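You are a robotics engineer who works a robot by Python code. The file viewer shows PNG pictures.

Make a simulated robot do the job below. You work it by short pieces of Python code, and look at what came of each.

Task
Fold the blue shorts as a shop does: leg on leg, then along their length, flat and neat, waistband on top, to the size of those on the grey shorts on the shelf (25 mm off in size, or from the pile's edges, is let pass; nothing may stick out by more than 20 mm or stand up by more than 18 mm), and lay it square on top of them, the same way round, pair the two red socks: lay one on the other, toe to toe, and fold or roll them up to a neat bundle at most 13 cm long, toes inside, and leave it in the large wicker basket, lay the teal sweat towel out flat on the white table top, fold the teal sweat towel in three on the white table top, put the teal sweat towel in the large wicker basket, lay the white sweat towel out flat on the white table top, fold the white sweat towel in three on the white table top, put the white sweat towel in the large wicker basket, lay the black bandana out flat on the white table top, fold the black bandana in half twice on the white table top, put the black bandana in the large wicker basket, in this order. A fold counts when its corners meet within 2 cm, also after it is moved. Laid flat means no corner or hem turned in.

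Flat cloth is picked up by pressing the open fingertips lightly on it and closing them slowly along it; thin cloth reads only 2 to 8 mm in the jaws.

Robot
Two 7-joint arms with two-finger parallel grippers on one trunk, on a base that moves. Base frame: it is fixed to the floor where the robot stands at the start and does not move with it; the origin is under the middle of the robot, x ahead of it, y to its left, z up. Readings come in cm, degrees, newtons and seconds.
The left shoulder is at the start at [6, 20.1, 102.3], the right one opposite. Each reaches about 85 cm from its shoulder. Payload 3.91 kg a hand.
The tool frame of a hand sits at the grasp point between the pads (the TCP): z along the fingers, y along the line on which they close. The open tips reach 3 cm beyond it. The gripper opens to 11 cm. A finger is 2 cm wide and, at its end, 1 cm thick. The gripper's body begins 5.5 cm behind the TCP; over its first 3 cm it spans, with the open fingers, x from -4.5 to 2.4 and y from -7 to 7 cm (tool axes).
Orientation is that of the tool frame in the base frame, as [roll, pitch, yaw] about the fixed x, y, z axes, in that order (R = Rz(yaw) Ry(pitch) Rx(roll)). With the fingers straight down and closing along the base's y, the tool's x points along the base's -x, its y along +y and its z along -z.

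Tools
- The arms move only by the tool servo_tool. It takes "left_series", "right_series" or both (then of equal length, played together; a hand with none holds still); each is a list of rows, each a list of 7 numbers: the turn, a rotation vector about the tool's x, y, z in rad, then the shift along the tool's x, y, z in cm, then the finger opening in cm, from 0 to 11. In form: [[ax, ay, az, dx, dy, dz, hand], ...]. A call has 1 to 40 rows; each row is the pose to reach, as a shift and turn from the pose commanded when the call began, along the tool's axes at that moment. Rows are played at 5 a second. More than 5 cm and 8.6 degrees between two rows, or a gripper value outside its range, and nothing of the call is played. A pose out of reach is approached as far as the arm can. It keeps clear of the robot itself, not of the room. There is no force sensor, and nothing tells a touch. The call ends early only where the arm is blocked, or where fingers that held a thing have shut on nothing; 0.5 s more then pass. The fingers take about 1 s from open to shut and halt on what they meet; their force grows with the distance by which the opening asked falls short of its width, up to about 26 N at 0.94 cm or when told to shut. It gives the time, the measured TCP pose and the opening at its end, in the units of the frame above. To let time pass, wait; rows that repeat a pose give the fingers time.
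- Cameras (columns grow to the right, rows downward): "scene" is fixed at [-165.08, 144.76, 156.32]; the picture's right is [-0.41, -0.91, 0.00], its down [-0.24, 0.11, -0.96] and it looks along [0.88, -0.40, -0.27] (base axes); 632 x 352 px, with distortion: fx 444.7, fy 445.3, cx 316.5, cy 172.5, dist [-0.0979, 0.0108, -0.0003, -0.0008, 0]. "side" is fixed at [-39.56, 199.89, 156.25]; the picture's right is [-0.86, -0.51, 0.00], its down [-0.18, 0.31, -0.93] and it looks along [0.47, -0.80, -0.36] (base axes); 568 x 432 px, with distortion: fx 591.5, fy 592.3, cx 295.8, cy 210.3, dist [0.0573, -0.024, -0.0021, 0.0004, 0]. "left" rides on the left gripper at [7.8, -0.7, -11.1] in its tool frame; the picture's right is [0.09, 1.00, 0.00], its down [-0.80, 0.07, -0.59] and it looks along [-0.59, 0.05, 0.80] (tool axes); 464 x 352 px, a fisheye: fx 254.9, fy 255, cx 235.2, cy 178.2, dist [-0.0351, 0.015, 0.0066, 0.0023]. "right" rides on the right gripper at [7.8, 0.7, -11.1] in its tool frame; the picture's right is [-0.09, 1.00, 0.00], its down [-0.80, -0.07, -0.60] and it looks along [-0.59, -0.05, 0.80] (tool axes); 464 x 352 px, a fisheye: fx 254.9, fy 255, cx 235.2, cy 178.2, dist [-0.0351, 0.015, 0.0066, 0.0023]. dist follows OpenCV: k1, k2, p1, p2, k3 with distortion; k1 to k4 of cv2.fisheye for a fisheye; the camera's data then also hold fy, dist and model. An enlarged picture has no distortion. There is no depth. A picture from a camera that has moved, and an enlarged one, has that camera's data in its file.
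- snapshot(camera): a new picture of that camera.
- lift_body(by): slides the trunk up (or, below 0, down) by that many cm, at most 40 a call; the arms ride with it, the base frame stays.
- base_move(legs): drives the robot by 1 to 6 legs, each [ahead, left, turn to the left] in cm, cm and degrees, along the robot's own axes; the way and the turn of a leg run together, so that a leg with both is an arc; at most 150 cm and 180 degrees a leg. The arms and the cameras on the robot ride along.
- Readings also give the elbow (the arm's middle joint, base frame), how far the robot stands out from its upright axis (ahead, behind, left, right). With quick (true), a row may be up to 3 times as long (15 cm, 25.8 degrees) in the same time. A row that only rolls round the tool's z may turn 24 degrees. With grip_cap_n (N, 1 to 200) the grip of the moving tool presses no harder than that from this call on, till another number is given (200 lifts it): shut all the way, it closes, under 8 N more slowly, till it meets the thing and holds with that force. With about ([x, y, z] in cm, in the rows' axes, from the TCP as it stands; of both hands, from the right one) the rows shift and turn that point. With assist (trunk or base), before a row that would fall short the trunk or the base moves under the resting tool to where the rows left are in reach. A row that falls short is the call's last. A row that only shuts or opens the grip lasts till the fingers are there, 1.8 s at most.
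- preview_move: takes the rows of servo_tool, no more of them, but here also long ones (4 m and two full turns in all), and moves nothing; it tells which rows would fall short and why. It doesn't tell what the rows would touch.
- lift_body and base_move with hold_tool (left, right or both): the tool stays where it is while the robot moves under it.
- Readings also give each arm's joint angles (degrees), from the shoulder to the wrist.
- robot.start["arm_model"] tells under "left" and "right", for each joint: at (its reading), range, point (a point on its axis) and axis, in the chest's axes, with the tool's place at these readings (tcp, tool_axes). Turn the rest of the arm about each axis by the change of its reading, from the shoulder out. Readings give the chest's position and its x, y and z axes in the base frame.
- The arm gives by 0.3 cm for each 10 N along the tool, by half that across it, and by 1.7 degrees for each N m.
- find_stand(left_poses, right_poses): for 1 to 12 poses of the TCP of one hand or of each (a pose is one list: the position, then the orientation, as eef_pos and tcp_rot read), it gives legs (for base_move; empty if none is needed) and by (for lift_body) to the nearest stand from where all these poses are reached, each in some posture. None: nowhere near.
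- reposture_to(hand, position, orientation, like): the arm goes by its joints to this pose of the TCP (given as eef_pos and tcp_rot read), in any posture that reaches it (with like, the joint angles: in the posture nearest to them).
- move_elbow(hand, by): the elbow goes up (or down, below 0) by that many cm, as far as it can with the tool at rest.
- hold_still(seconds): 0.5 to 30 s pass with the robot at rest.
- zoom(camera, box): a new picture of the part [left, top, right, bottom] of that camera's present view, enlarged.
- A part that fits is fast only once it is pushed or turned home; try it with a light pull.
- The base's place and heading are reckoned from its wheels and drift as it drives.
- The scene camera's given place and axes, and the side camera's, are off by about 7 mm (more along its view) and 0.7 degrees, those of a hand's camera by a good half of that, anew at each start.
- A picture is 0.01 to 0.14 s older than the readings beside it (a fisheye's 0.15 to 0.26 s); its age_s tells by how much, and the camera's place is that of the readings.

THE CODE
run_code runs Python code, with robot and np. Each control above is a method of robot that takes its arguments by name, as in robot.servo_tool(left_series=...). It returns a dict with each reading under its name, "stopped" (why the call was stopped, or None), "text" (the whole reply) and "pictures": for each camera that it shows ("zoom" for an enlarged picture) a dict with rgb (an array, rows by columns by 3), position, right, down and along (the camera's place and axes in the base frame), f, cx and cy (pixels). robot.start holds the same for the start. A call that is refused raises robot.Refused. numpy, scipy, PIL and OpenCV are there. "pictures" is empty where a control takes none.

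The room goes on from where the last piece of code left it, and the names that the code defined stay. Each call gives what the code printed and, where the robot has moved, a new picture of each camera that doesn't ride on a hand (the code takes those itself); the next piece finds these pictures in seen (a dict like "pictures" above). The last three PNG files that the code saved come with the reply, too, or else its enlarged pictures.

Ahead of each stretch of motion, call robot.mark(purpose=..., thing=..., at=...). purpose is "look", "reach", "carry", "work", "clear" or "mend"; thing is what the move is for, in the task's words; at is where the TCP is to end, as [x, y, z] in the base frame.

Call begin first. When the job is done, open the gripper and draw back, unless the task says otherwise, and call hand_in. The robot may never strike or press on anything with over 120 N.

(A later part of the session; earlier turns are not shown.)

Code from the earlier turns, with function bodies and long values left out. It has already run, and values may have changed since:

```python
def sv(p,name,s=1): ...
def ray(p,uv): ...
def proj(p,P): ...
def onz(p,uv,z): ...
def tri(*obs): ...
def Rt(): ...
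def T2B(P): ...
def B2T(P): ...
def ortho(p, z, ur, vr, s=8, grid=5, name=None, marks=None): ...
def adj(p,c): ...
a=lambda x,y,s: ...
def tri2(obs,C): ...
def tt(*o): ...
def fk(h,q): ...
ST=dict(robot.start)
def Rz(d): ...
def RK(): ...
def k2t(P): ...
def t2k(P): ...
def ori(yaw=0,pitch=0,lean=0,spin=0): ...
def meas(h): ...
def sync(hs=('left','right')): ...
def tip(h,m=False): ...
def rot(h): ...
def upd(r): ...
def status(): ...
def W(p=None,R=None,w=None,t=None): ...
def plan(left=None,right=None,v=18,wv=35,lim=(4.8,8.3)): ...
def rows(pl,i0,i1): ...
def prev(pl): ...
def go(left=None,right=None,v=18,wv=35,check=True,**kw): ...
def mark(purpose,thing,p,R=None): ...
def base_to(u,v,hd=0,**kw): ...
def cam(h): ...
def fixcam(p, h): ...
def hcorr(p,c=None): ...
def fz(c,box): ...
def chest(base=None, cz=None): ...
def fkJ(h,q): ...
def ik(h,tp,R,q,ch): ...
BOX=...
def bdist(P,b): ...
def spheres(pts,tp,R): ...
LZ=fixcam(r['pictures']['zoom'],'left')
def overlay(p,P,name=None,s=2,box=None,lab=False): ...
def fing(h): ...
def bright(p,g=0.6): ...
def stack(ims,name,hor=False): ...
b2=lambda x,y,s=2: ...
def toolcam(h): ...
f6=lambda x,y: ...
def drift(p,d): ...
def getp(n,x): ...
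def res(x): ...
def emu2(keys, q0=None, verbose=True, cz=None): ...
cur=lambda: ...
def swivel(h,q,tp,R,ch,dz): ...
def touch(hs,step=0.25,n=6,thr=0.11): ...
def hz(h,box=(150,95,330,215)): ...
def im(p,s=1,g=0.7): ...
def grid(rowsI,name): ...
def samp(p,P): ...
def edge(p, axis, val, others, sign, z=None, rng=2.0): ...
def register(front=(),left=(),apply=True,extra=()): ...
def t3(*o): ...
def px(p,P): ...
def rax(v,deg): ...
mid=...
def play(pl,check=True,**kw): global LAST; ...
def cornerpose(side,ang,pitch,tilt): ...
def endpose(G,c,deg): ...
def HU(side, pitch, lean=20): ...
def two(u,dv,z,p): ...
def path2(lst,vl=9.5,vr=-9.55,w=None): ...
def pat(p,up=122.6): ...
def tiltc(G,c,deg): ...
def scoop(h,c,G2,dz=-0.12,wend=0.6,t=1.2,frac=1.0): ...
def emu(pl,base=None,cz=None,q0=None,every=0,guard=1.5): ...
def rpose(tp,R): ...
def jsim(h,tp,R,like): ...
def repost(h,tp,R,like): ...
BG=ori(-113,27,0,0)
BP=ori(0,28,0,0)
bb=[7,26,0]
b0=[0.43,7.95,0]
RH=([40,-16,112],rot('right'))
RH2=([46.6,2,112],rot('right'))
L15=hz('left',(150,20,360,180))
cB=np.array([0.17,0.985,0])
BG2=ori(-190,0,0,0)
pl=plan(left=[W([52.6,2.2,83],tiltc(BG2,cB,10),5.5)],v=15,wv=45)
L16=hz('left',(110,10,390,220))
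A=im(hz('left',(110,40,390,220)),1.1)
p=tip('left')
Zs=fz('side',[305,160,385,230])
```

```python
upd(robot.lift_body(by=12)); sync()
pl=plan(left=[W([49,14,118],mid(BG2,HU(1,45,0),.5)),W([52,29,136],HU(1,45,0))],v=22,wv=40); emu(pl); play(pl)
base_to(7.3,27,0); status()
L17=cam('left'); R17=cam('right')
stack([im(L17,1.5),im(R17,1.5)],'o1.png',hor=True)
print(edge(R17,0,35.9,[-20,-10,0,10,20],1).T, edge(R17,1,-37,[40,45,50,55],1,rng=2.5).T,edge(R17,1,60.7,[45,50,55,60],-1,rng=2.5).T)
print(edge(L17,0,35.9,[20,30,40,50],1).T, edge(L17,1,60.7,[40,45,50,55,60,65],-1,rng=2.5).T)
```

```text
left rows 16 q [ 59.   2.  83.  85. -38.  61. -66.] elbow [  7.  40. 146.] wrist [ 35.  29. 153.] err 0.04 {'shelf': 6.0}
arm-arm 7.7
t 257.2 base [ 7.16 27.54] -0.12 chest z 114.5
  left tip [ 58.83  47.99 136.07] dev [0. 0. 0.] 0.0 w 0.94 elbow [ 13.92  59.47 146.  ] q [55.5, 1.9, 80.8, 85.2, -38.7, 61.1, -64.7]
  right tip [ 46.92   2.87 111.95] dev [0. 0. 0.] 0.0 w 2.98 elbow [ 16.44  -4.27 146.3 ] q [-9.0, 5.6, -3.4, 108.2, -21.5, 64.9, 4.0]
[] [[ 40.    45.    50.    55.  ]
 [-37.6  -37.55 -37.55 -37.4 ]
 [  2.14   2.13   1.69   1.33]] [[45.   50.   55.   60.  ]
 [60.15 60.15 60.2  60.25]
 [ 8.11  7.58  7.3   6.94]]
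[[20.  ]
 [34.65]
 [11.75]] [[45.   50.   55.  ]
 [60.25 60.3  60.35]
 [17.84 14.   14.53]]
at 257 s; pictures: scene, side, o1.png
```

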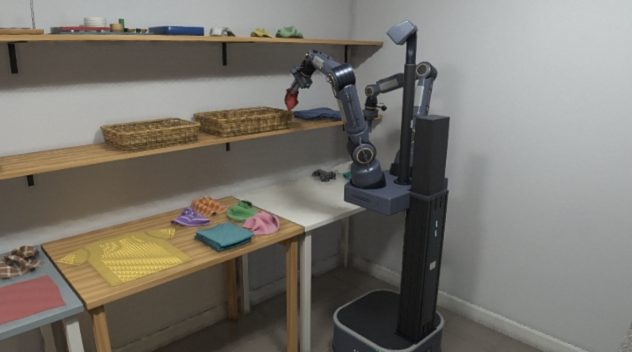

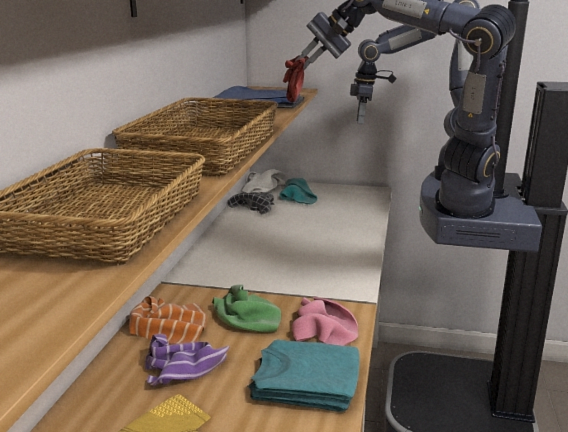

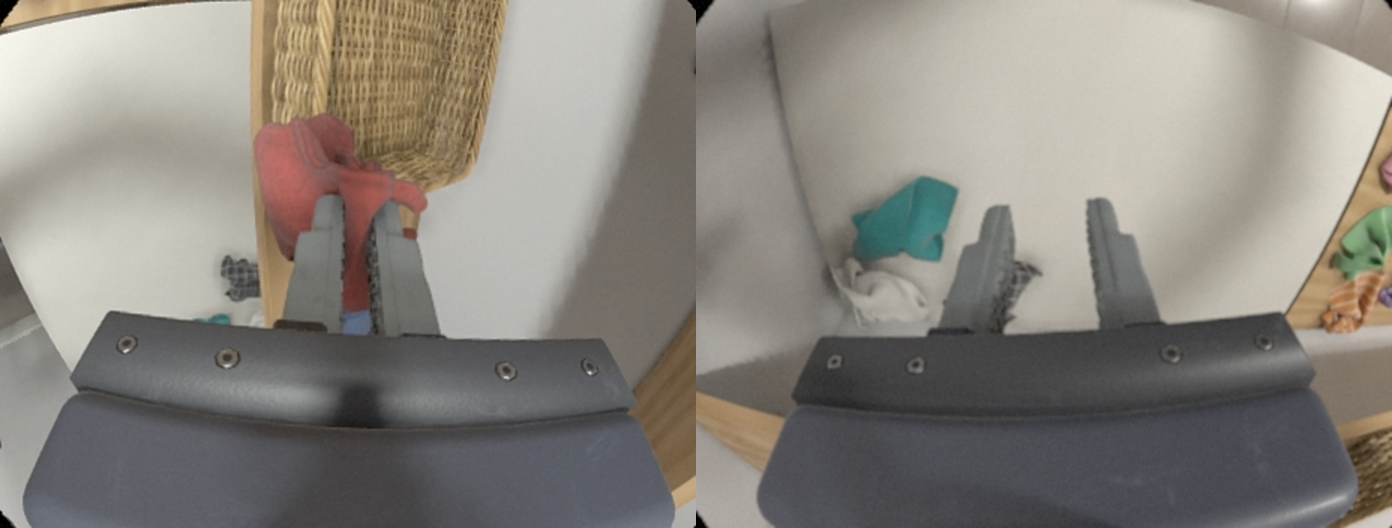

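```python
print(edge(L17,0,67,[40,44,48,52],-1,z=115.7).T, edge(L17,0,35.5,[5,10,15,20,25],1).T, edge(R17,0,35.5,[25,30,35,40,45,50,55],-1).T, edge(R17,0,35.5,[25,30,35,40,45,50,55],1).T)
stack([ortho(L17,125,(60,100),(30,60),s=16,grid=2),ortho(L17,116.8,(60,100),(30,60),s=16,grid=2)],'o1.png',hor=True)
```

```text
[[40.   44.   48.   52.  ]
 [66.05 66.2  67.2  67.15]
 [ 2.8   3.42  5.98  6.33]] [[ 5.   10.   15.   20.   25.  ]
 [34.8  34.75 34.75 34.65 34.6 ]
 [ 6.94  7.24  9.73 11.75  9.22]] [[30.   35.   40.   45.   50.   55.  ]
 [33.8  33.7  33.7  36.95 35.75 37.2 ]
 [ 0.49  0.49  0.57  0.44  0.24  0.32]] [[30.   35.   40.   45.   50.   55.  ]
 [35.2  36.85 35.   34.9  34.85 34.75]
 [ 1.09  0.42  3.76  7.43  8.56  9.03]]
at 257 s; pictures: o1.png
```

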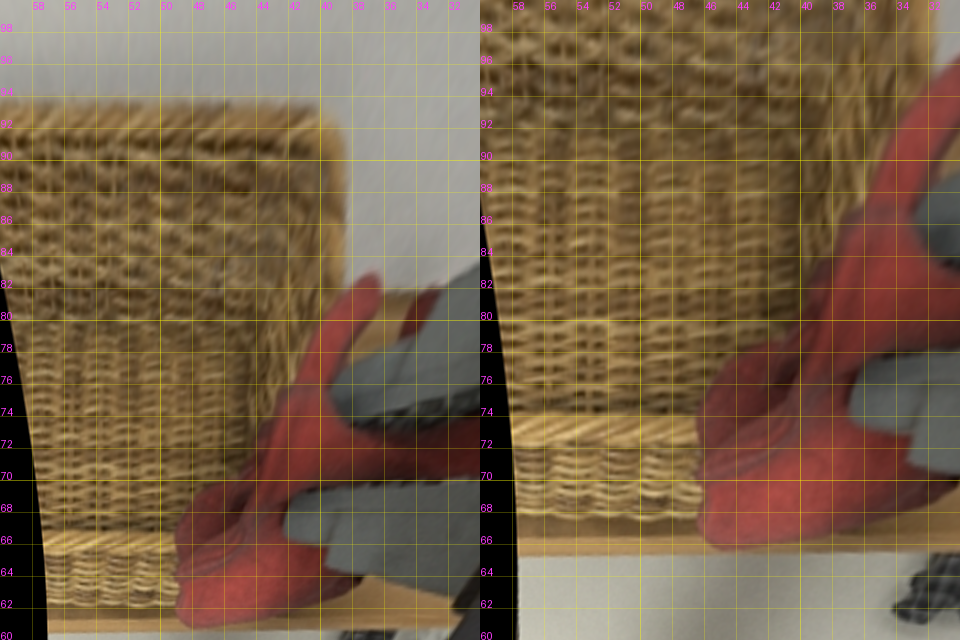

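```python
register([edge(L17,0,35.5,[5,15,25],1),edge(R17,0,35.5,[45,50,55],1)],[edge(L17,1,60.7,[45,55],-1),edge(R17,1,60.7,[45,60],-1)])
BOX.pop('basket',None)
BOX['bfront']=([66.8,39,116],[69.3,84,125.7]); BOX['bright']=([67,38.5,116],[96,41,125.7]); BOX['bleft']=([67,81,116],[96,84,125.7]); BOX['bback']=([93,39,116],[96,84,125.7])
pl=plan(left=[W([76,48.5,136],HU(1,47,0)),W([85,48.5,129.5],HU(1,47,0)),W([86.5,48.5,125],HU(1,45,0)),W([85.3,48.5,121.5],HU(1,40,0),t=0.7),W([83,48.5,118.9],HU(1,35,0),t=0.7)],v=14); emu(pl)
mark('carry','red socks',[83,48.5,118.9],HU(1,35,0))
play(pl); status()
im(hz('left',(90,20,380,220)),1.5).save('o1.png')
```

```text
delta [1.13 0.42] 0.06 res [ 0.05 -0.01 -0.17  0.11  0.06 -0.05 -0.01  0.1  -0.11  0.01  0.01]
left rows 21 q [ 12.  55.  58.  45. -76.  71. -68.] elbow [ 41.  60. 131.] wrist [ 70.  48. 138.] err 0.04 {'shelf': 6.5, 'upper': 3.5, 'bfront': 0.7, 'bright': 3.5}
arm-arm 27.3
Traceback (most recent call last):
  File "code88", line 5, in <module>
    pl=plan(left=[W([76,48.5,136],HU(1,47,0)),W([85,48.5,129.5],HU(1,47,0)),W([86.5,48.5,125],HU(1,45,0)),W([85.3,48.5,121.5],HU(1,40,0),t=0.7),W([83,48.5,118.9],HU(1,35,0),t=0.7)],v=14); emu(pl)
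                                                                                                                                                                                            ~~~^^^^
  File "code66", line 18, in emu
    if guard is not None and worst<guard: raise RuntimeError('clearance %.1f'%worst)
                                          ^^^^^^^^^^^^^^^^^^^^^^^^^^^^^^^^^^^^^^^^^^
RuntimeError: clearance 0.7
at 257 s; pictures: none, as the robot has not moved
```

```python
pl=plan(left=[W([76,48.5,135.7],HU(1,48,0)),W([85,48.5,129.5],HU(1,46,0)),W([87,48.5,125],HU(1,42,0)),W([86,48.5,121.5],HU(1,36,0),t=0.7),W([83.7,48.5,118.8],HU(1,29,0),t=0.7)],v=14); emu(pl)
mark('carry','red socks',[83.7,48.5,118.8],HU(1,29,0))
play(pl); status()
im(hz('left',(90,20,380,220)),1.5).save('o1.png')
```

```text
left rows 21 q [  5.  60.  58.  28. -75.  80. -77.] elbow [ 44.  56. 129.] wrist [ 72.  48. 139.] err 0.01 {'shelf': 7.4, 'upper': 4.0, 'bfront': 2.2, 'bright': 3.5}
arm-arm 27.3
t 261.8 base [ 8.26 27.97] -0.06 chest z 114.5
  left tip [ 83.76  48.55 118.85] dev [0.06 0.05 0.05] 0.34 w 0.94 elbow [ 43.31  56.06 129.7 ] q [5.6, 59.5, 57.9, 29.7, -75.3, 79.8, -76.2]
  right tip [ 48.02   3.31 111.95] dev [-0.02 -0.02  0.  ] 0.0 w 2.98 elbow [ 17.36  -3.86 146.3 ] q [-9.1, 5.4, -3.3, 108.4, -21.5, 64.9, 4.1]
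at 262 s; pictures: scene, side, o1.png
```

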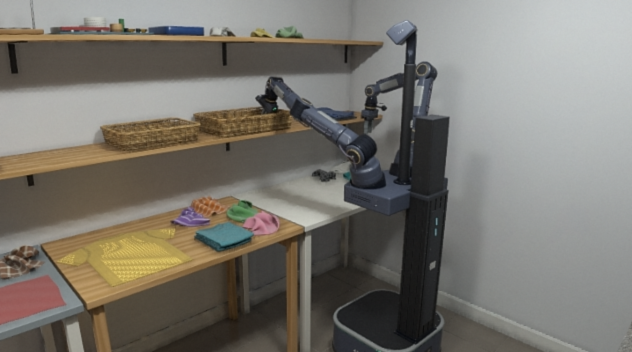

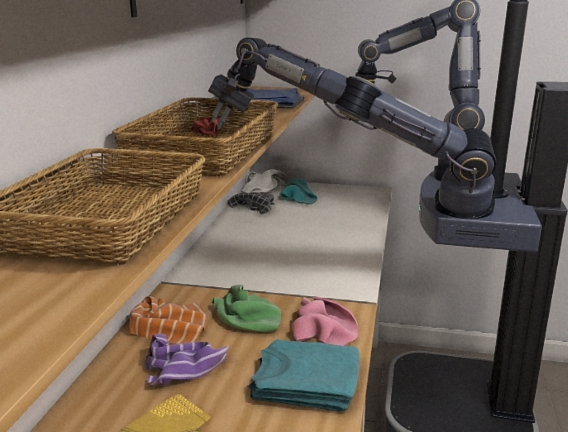

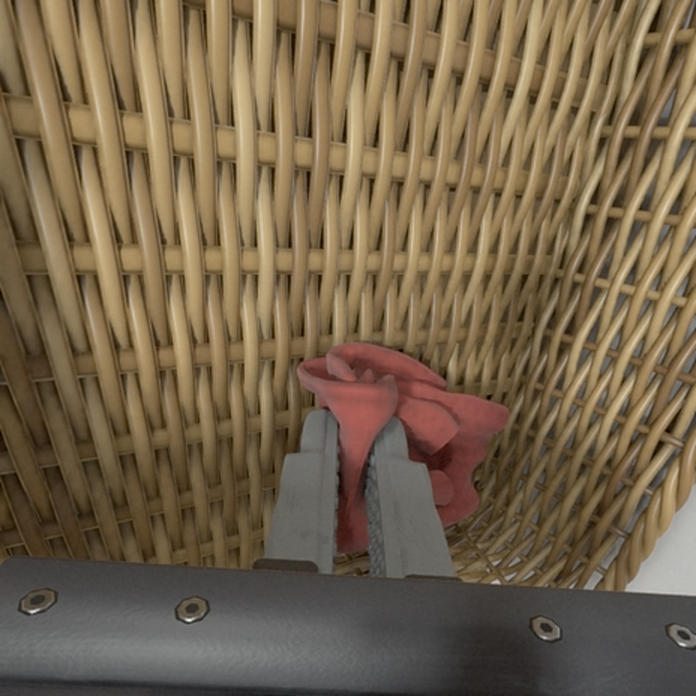

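```python
mark('clear','red socks',[76,48.5,130],HU(1,35,0))
pl=plan(left=[W([82.8,48.5,119.4],w=4.2,t=0.8),W([82,48.5,122.5],t=0.6),W([77,48.5,129],HU(1,35,0),t=0.8)],v=12); emu(pl); play(pl); status()
LZ=hz('left',(170,20,370,200)); stack([im(LZ,1.5),ortho(LZ,118.5,(76,96),(38,58),s=34,grid=2)],'o1.png',hor=True)
Zs=fz('side',[180,100,240,145]); sv(Zs,'o2.png',1.3)
```

```text
left rows 13 q [ 12.  44.  62.  47. -72.  81. -68.] elbow [ 37.  60. 136.] wrist [ 64.  48. 148.] err 0.03 {'shelf': 7.4, 'upper': 5.3, 'bfront': 1.4, 'bright': 3.5}
arm-arm 27.3
Traceback (most recent call last):
  File "code90", line 3, in <module>
    pl=plan(left=[W([82.8,48.5,119.4],w=4.2,t=0.8),W([82,48.5,122.5],t=0.6),W([77,48.5,129],HU(1,35,0),t=0.8)],v=12); emu(pl); play(pl); status()
                                                                                                                      ~~~^^^^
  File "code66", line 18, in emu
    if guard is not None and worst<guard: raise RuntimeError('clearance %.1f'%worst)
                                          ^^^^^^^^^^^^^^^^^^^^^^^^^^^^^^^^^^^^^^^^^^
RuntimeError: clearance 1.4
at 262 s; pictures: none, as the robot has not moved
```

```python
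pl=plan(left=[W([83.1,48.5,119.5],w=4.2,t=0.8),W([82.2,48.5,122.7],t=0.6),W([77,48.5,129],HU(1,35,0),t=0.8)],v=12); emu(pl); play(pl); status()
LZ=hz('left',(170,20,370,200)); stack([im(LZ,1.5),ortho(LZ,118.5,(76,96),(38,58),s=34,grid=2)],'o1.png',hor=True)
Zs=fz('side',[180,100,240,145]); sv(Zs,'o2.png',1.3)
```

```text
left rows 13 q [ 12.  44.  62.  47. -72.  81. -68.] elbow [ 37.  60. 136.] wrist [ 64.  48. 148.] err 0.03 {'shelf': 7.4, 'upper': 5.3, 'bfront': 1.7, 'bright': 3.5}
arm-arm 27.3
t 267.4 base [ 8.26 27.97] -0.06 chest z 114.43
  left tip [ 76.91  48.48 129.01] dev [-0.09 -0.02  0.01] 0.2 w 4.18 elbow [ 37.18  60.24 135.8 ] q [11.6, 43.8, 62.2, 47.5, -72.1, 81.7, -67.4]
  right tip [ 48.02   3.32 111.96] dev [-0.03 -0.01  0.01] 0.0 w 2.98 elbow [ 17.36  -3.86 146.2 ] q [-9.1, 5.4, -3.3, 108.2, -21.5, 65.0, 4.1]
at 267 s; pictures: scene, side, o1.png, o2.png
```

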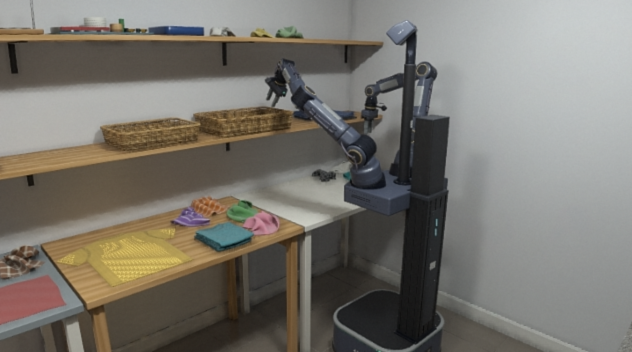

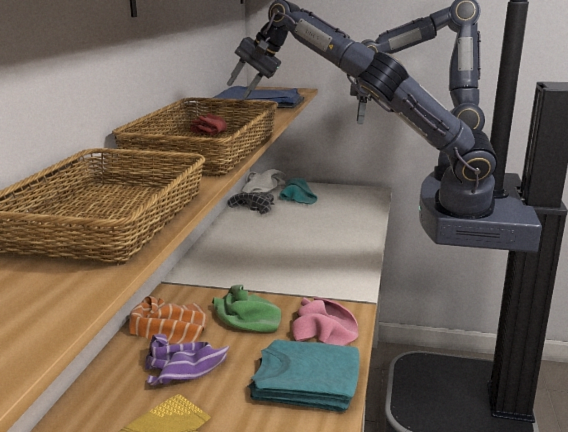

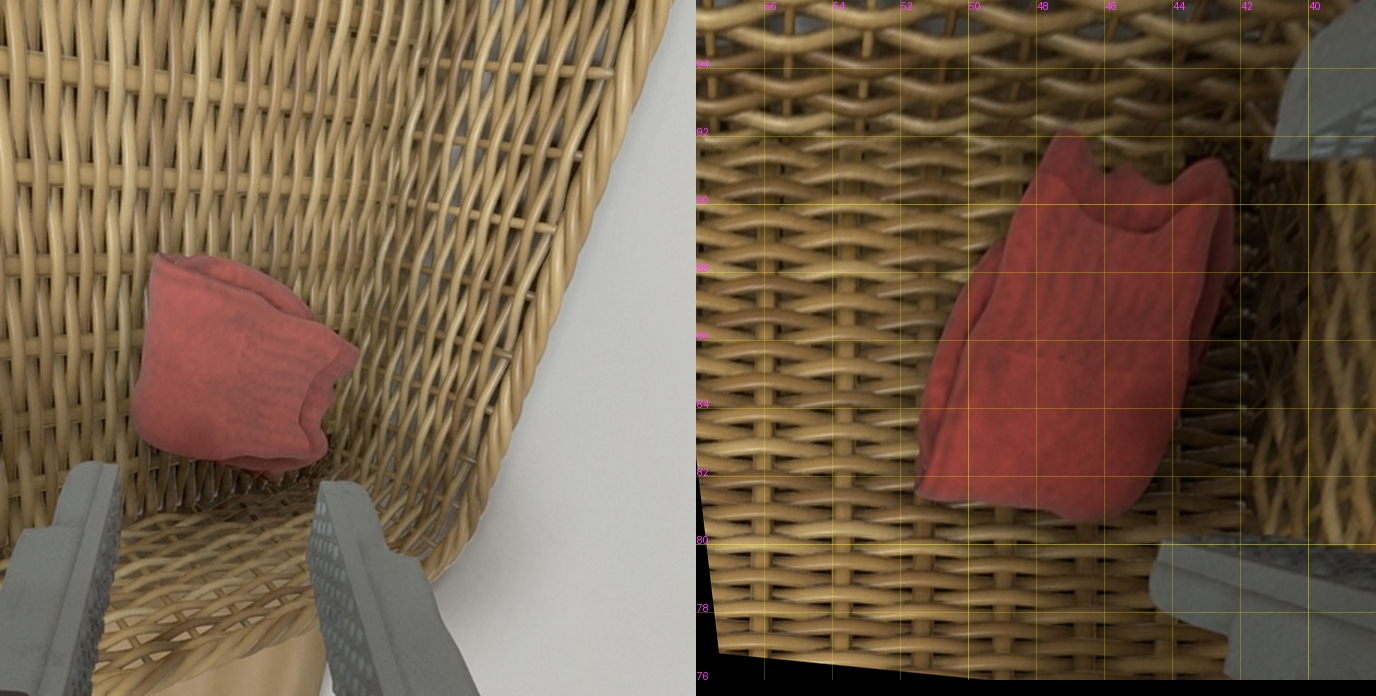

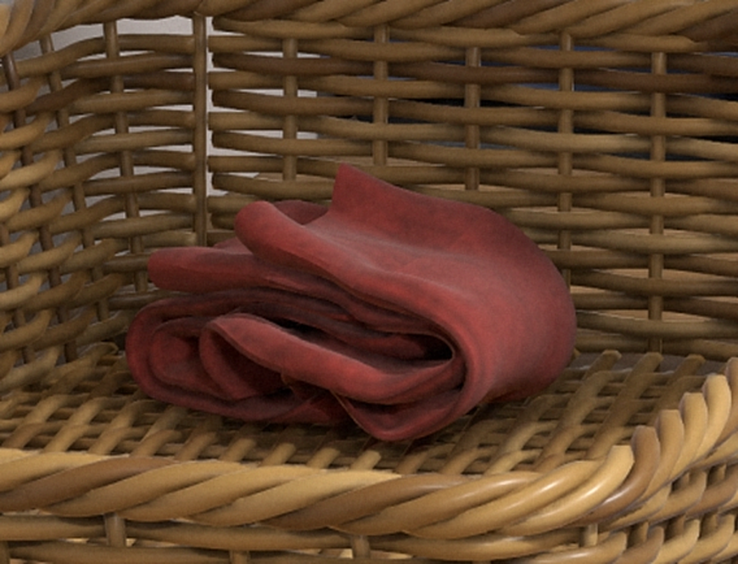

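```python
RZ=hz('right',(75,100,215,225)); im(RZ,2,0.8).save('o1.png')
Zs=fz('side',[220,160,325,220]); im(Zs,1.7,0.8).save('o2.png')
Zc=fz('scene',[300,150,380,195]); im(Zc,1.5,0.8).save('o3.png')
```

```text
at 267 s; pictures: o1.png, o2.png, o3.png
```

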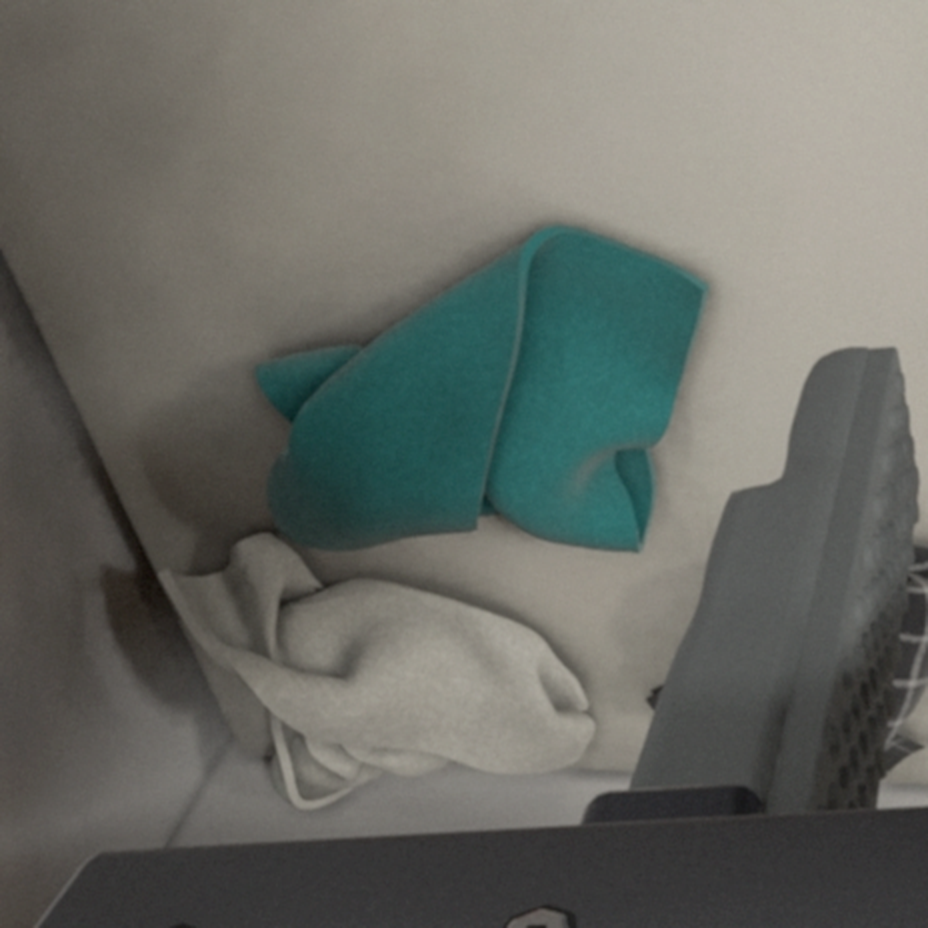

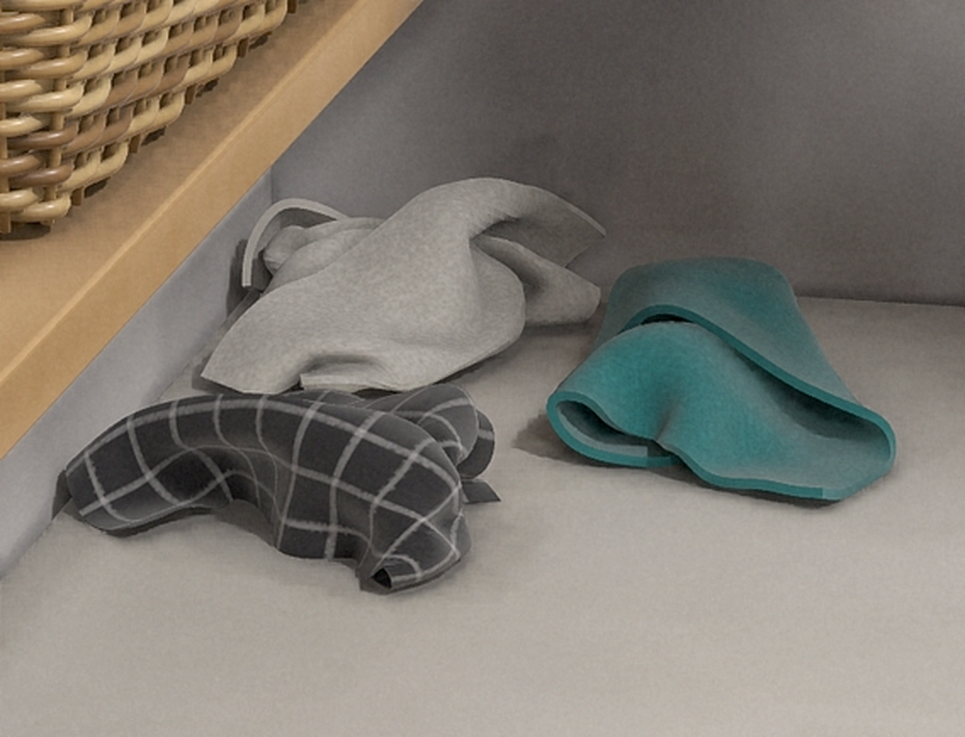

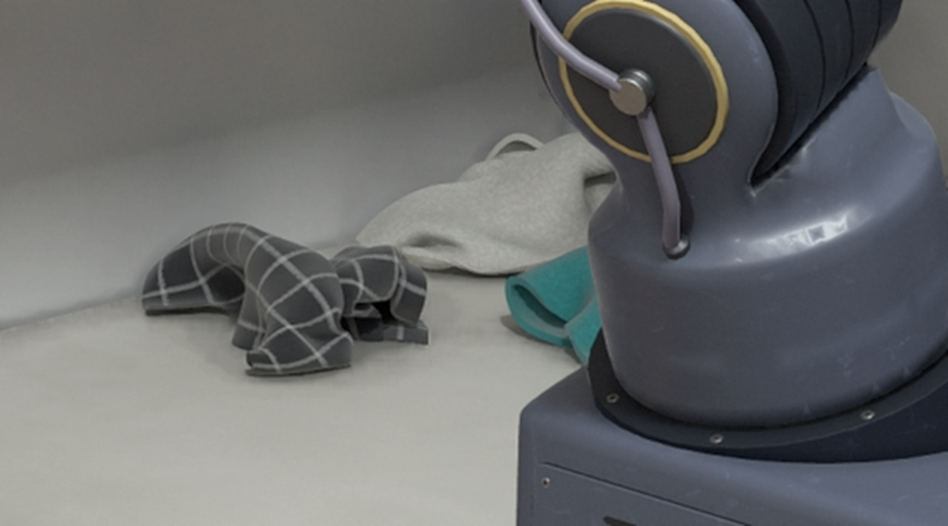

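```python
print('A',t3((RZ,b2(706,287,2)),(Zs,b2(825,488,1.7))),'B',t3((RZ,b2(478,530,2)),(Zs,b2(606,341,1.7))),'U',t3((RZ,b2(550,228,2)),(Zs,b2(893,440,1.7))))
ortho(bright(RZ),76.5,(58,100),(-38,2),s=20,grid=2,name='o1.png')
mark('clear','red socks',[52,45,122],ori(0,15))
pl=plan(left=[W([68,48,130],HU(1,35,0)),W([58,46,126],ori(-30,15,0,0))],v=22,wv=50); emu(pl); play(pl)
mark('reach','teal sweat towel',[67,-9,77],ori())
base_to(0,28,0); upd(robot.lift_body(by=-12)); sync(); status()
R18=cam('right'); L18=cam('left'); stack([im(L18,1.5),im(R18,1.5)],'o2.png',hor=True)
for P in(L18,R18): print(edge(P,0,35.9,[-20,-10,0,10,20,30,40,50],1).T, edge(P,1,60.7,[40,50,60,70],-1,rng=2.5).T)
```

```text
A (array([66.43, -8.25, 77.32]), [0.38, 0.38]) B (array([ 77.86, -18.52,  79.68]), [0.42, 0.42]) U (array([ 64.39, -14.05,  77.46]), [0.27, 0.27])
left rows 13 q [ 29.  24.  65.  76. -39.  89.   0.] elbow [ 27.  64. 141.] wrist [ 53.  49. 149.] err 0.03 {'upper': 5.7, 'bfront': 7.0}
arm-arm 27.3
t 273.3 base [-0.06 27.63] 0.04 chest z 102.5
  left tip [ 49.58  46.03 114.17] dev [0. 0. 0.] 0.0 w 4.18 elbow [ 17.81  64.08 129.5 ] q [28.1, 23.3, 63.9, 75.7, -38.5, 88.7, 0.0]
  right tip [ 39.76   3.35 100.01] dev [0. 0. 0.] 0.0 w 2.98 elbow [  9.16  -3.82 134.3 ] q [-8.8, 5.5, -3.1, 108.1, -21.5, 64.9, 4.0]
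[[-20.   -10.     0.    10.    20.  ]
 [ 36.95  36.85  36.7   36.55  36.4 ]
 [  3.07   5.92  11.72  14.24  18.93]] [[60.   70.  ]
 [60.8  60.95]
 [18.84 14.15]]
[[-20.   -10.     0.    10.    20.    30.    40.  ]
 [ 36.65  36.5   36.35  36.2   36.05  35.9   35.5 ]
 [  2.39   5.79   9.48  10.45  11.33   8.95   7.52]] [[60.   70.  ]
 [60.75 60.9 ]
 [ 5.28  4.7 ]]
at 273 s; pictures: scene, side, o1.png, o2.png
```

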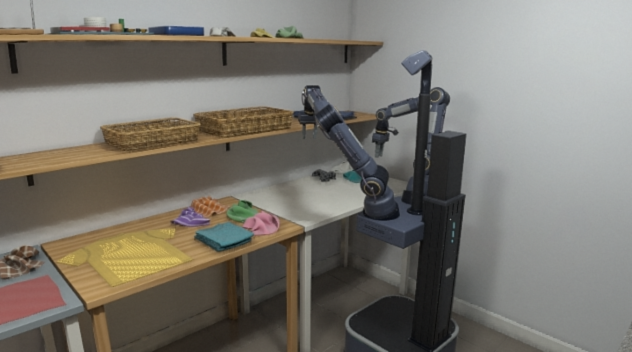

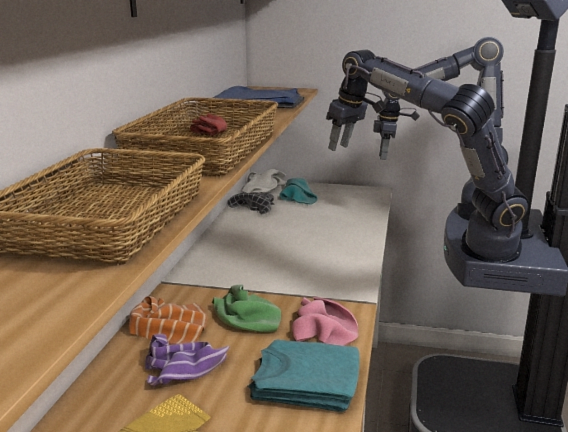

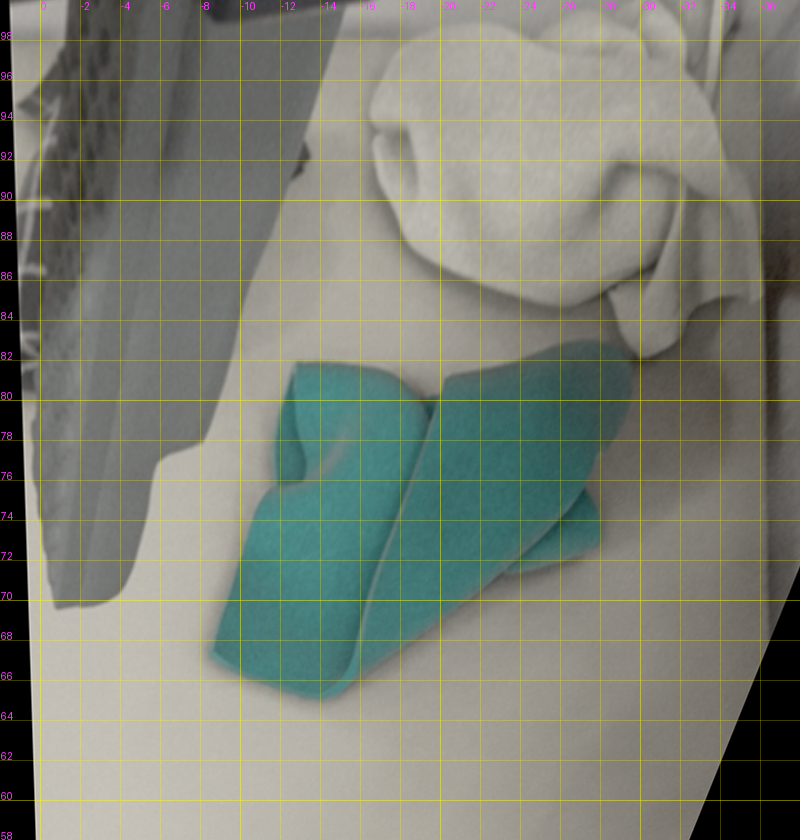

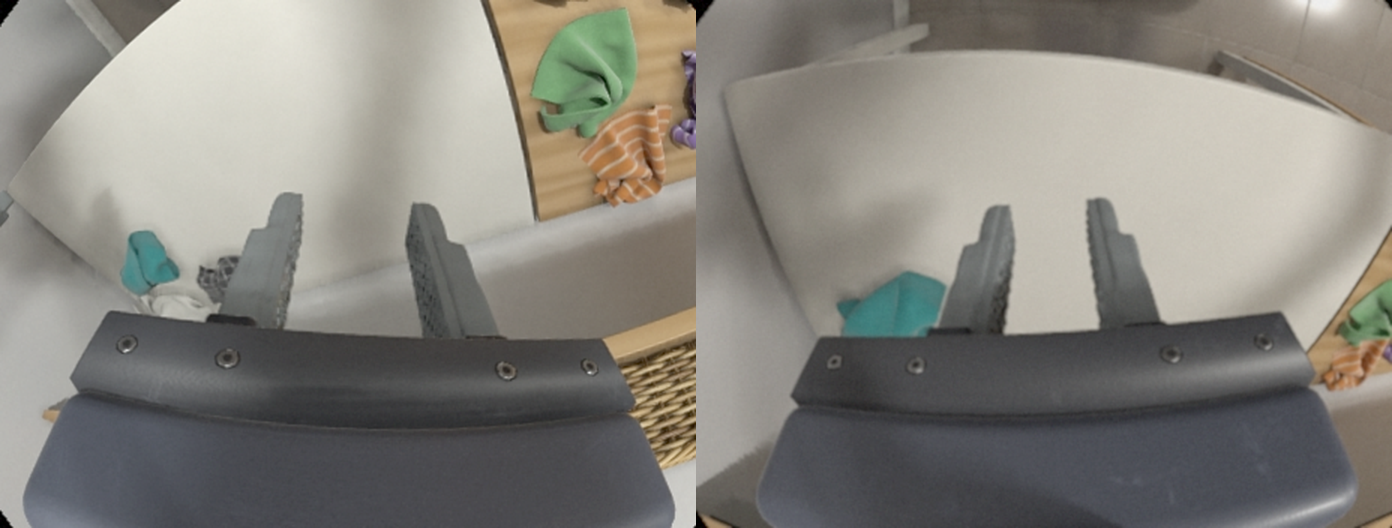

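```python
import inspect
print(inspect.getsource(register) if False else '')
try:
    register([edge(L18,0,35.9,[-10,0,10,20],1),edge(R18,0,35.9,[-10,0,10,20,30],1)],[edge(L18,1,60.7,[60,70],-1,rng=2.5),edge(R18,1,60.7,[60,70],-1,rng=2.5)])
except Exception as e:
    print('ERR',e)
status()
L19=cam('left');R19=cam('right')
S19=fz('side',[200,150,400,300])
stack([im(L19,1.5),im(R19,1.5)],'a.png',True)
sv(S19,'b.png',1.5)
```

```text
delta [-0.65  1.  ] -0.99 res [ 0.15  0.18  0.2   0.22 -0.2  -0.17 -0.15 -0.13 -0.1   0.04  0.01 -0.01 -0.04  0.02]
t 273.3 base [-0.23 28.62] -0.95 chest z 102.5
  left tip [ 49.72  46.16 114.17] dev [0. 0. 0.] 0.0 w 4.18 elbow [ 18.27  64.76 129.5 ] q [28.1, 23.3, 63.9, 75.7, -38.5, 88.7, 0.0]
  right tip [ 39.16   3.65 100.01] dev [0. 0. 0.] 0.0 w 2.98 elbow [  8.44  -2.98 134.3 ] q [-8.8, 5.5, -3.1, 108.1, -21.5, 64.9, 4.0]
at 273 s; pictures: a.png, b.png
```

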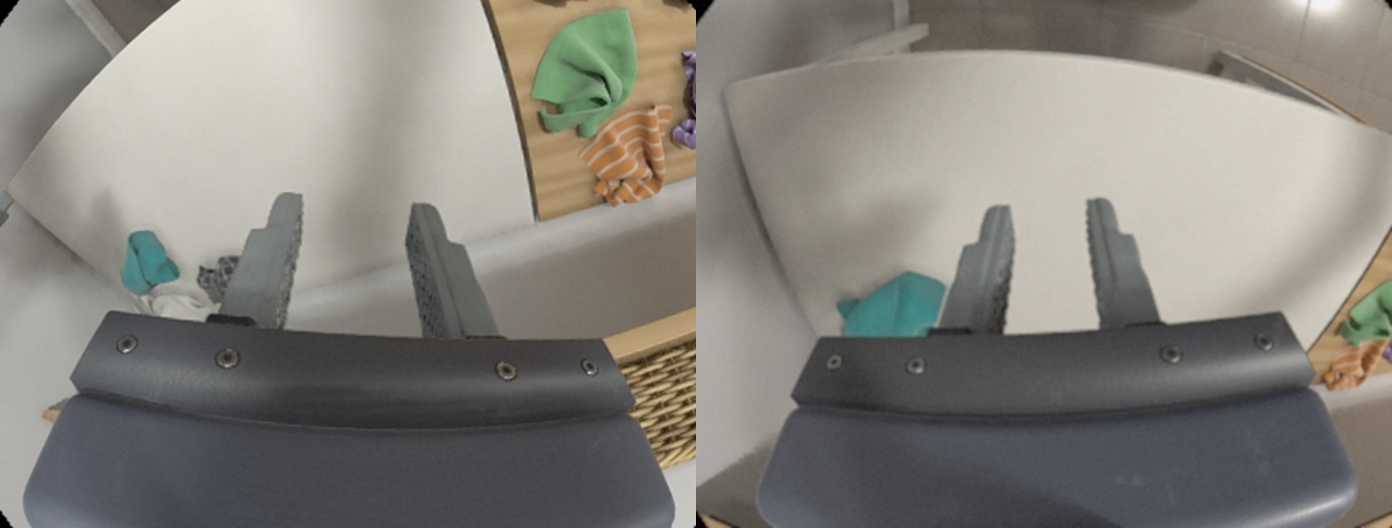

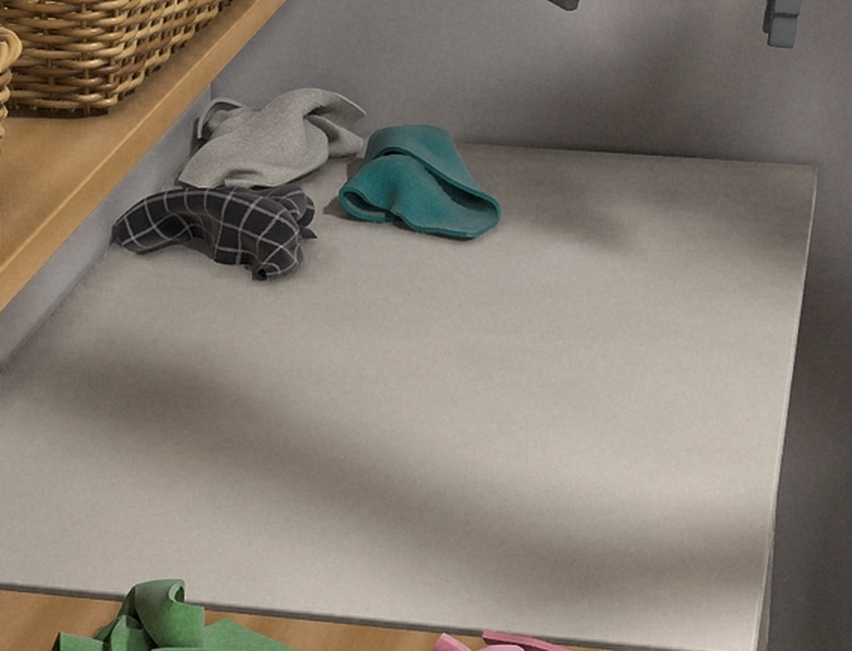

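```python
import inspect
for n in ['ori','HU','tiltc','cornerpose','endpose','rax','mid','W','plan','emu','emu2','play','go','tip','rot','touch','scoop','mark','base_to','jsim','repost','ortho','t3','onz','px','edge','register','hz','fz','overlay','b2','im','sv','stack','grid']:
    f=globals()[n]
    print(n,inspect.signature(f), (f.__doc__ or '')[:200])
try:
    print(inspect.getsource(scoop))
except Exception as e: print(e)
print(BOX)
Z1=fz('side',[265,178,335,218]); sv(Z1,'a.png',2)
Z2=fz('scene',[380,130,480,200]); sv(Z2,'b.png',1.5)
```

```text
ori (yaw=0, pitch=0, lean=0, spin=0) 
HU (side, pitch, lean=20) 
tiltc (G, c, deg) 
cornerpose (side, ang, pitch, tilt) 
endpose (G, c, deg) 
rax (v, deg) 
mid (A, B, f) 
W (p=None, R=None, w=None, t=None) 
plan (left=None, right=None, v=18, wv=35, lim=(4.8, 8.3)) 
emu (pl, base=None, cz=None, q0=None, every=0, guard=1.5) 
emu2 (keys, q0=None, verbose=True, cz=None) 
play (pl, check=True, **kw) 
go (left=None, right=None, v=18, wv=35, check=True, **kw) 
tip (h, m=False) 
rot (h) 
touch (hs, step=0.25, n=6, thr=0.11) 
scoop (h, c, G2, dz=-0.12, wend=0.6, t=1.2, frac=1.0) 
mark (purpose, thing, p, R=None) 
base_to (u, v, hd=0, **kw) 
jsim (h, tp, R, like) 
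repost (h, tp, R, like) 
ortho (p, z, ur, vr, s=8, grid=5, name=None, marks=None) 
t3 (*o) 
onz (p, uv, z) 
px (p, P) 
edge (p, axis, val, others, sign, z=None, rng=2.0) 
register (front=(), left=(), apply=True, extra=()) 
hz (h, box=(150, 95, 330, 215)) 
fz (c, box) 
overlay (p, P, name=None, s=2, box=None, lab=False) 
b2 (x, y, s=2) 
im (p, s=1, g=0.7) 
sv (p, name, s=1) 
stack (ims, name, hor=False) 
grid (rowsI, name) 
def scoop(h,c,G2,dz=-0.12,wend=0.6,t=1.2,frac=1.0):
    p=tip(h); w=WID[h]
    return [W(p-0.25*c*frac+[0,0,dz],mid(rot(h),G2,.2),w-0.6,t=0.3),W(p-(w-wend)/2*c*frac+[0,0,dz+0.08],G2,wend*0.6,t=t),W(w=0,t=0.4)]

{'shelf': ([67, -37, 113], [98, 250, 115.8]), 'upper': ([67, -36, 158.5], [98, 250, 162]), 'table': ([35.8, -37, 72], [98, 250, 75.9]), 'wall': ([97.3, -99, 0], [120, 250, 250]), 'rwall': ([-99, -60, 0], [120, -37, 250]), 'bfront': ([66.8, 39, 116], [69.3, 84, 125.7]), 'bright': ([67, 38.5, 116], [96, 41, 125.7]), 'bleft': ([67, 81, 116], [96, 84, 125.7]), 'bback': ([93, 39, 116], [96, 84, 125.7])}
at 273 s; pictures: a.png, b.png
```

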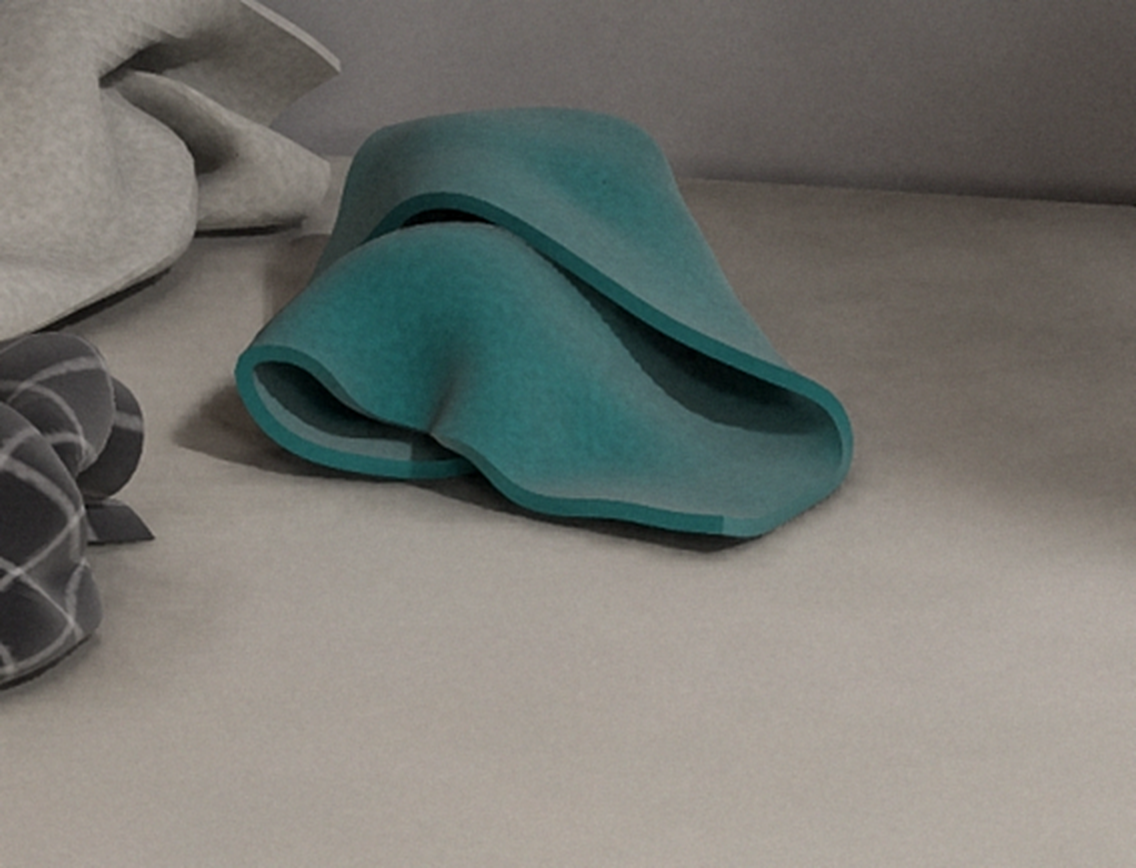

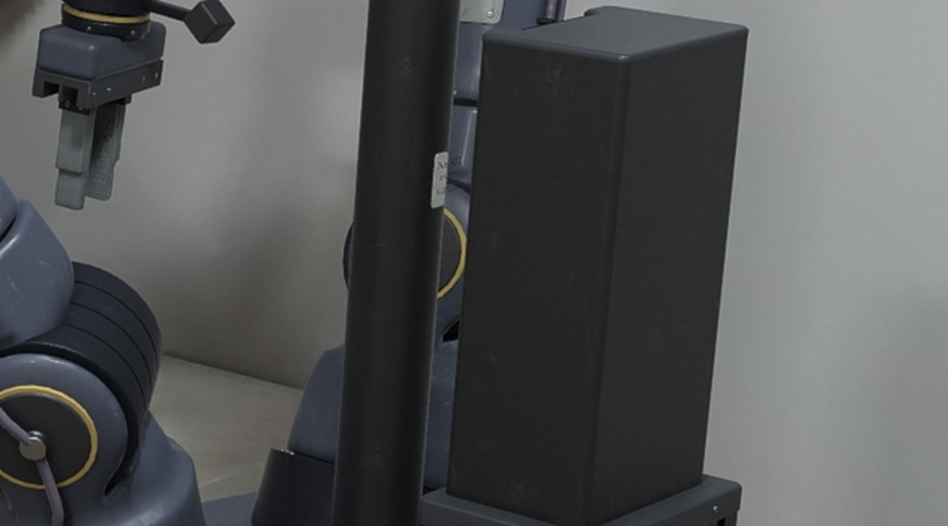

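```python
for nm,uv,z in [('A?',(724,522),76.9),('A2',(760,535),76.6),('U',(850,440),78),('e1',(530,500),76.5),('e2',(440,435),78),('c3',(412,460),76.5),('lp',(240,370),78)]:
    print(nm,B2T(onz(Z1,[b2(*uv)],z)))
O=ortho(R19,77,(55,90),(-35,5),16,5,'a.png')
```

```text
A? [[66.17 -8.36 76.9 ]]
A2 [[65.32 -8.45 76.6 ]]
U [[ 63.67 -11.55  78.  ]]
e1 [[ 71.15 -10.01  76.5 ]]
e2 [[ 73.34 -10.01  78.  ]]
c3 [[ 74.46 -12.19  76.5 ]]
lp [[ 79.02 -13.62  78.  ]]
at 273 s; pictures: a.png
```

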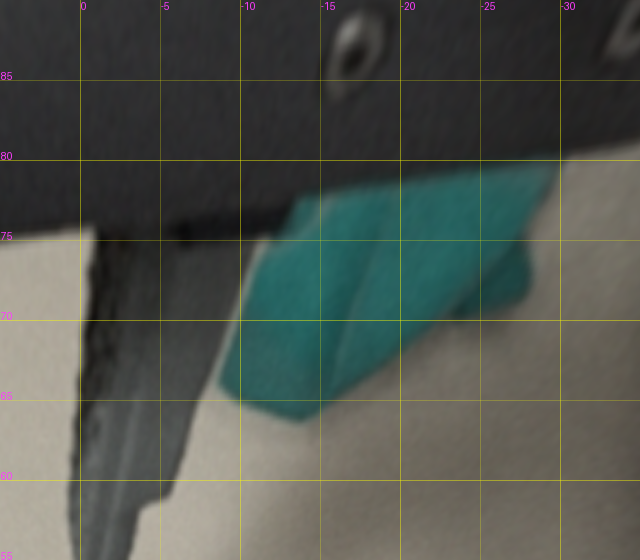

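```python
print([j['range'] for j in robot.start['arm_model']['right']['joints']] if 'joints' in robot.start['arm_model']['right'] else robot.start['arm_model']['right'])
A0=np.array([66.0,-8.5,0]); cA=np.array([-0.42,0.91,0]); cA/=np.linalg.norm(cA)
GA=tiltc(ori(25,25),cA,5)
pA=A0-1.2*cA+[0,0,76.9]
pl=plan(right=[W(pA+[-8,0,13],mid(rot('right'),GA,.8),3.6),W(pA-5.5*GA[:,2],GA,3.6)],v=20)
q=emu(pl)
# check later poses
for R_,p_ in [(HU(-1,20,25),[46,16,116]),(tiltc(ori(135),np.array([-.707,-.707,0]),30),[46,15,77.5])]:
    print(emu2([([-0.23,28.62,-0.95],{'right':(pA,GA)}),([-0.23,28.62,-0.95],{'right':(p_,R_)})],q0=q))
```

```text
{'at': [-45.28, 25.65, 4.42, 107.7, -16.62, 63.35, 59.12], 'range': [[-129.0, 129.0], [-84.0, 118.0], [-147.0, 147.0], [2.0, 152.0], [-164.0, 164.0], [-115.0, 115.0], [-172.0, 172.0]], 'point': [[5.9, -14.7, -15.1], [5.88, -20.24, 0.01], [8.96, -20.45, 9.67], [16.14, -20.95, 32.21], [20.71, -13.29, 27.74], [30.44, 3.0, 18.23], [30.44, 3.0, 11.23]], 'axis': [[0.0011, 0.3438, -0.9391], [-0.7108, 0.6608, 0.2411], [0.3035, -0.0212, 0.9526], [-0.7576, 0.601, 0.2547], [0.4583, 0.7676, -0.4481], [-0.8589, 0.5122, -0.0011], [0.0012, -0.0001, -1.0]], 'slides': [False, False, False, False, False, False, False], 'tcp': [30.46, 3.0, -2.27], 'tool_axes': [[-1.0, -0.0012, -0.0012], [-0.0012, 1.0, -0.0001], [0.0012, -0.0001, -1.0]]}
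right rows 11 q [ 21.  48.   1.  70.  -6.  34. -48.] elbow [ 29.  -9. 120.] wrist [ 54. -13. 103.] err 0.03 {}
arm-arm 27.3
  [-0.23, 28.62, -0.95] aa 99 err 0.0 {} [  9.  -4. 134.] [ 10.   7.  30.  87.  -4.  68. -79.]
{'right': array([  9.59,   7.22,  29.56,  86.56,  -3.6 ,  68.45, -78.63])}
  [-0.23, 28.62, -0.95] aa 99 err 0.0 {'table': 5.8} [ 27.  -4. 125.] [   9.   41.    5.  120.  -44.   -1. -101.]
{'right': array([   9.  ,   41.33,    5.24,  119.62,  -43.68,   -1.12, -101.45])}
at 273 s; pictures: none, as the robot has not moved
```

```python
mark('reach','teal sweat towel',pA,GA)
play(pl); status()
R20=cam('right'); RZ=hz('right',(130,70,350,235))
sv(RZ,'a.png',2)
Z1=fz('side',[265,178,335,218])
ortho(RZ,76.9,(56,80),(-24,2),28,2,'b.png')
```

```text
t 276.6 base [-0.23 28.62] -0.95 chest z 102.5
  left tip [ 49.78  46.08 114.06] dev [ 0.06 -0.08 -0.11] 0.0 w 4.18 elbow [ 18.27  64.76 129.5 ] q [28.2, 23.3, 63.9, 75.9, -38.5, 88.6, 0.1]
  right tip [ 64.19 -10.09  81.91] dev [-0.03  0.09  0.04] 0.11 w 3.58 elbow [ 28.55  -8.66 120.6 ] q [21.4, 48.0, 1.6, 71.0, -6.7, 33.7, -47.5]
at 277 s; pictures: scene, side, a.png, b.png
```

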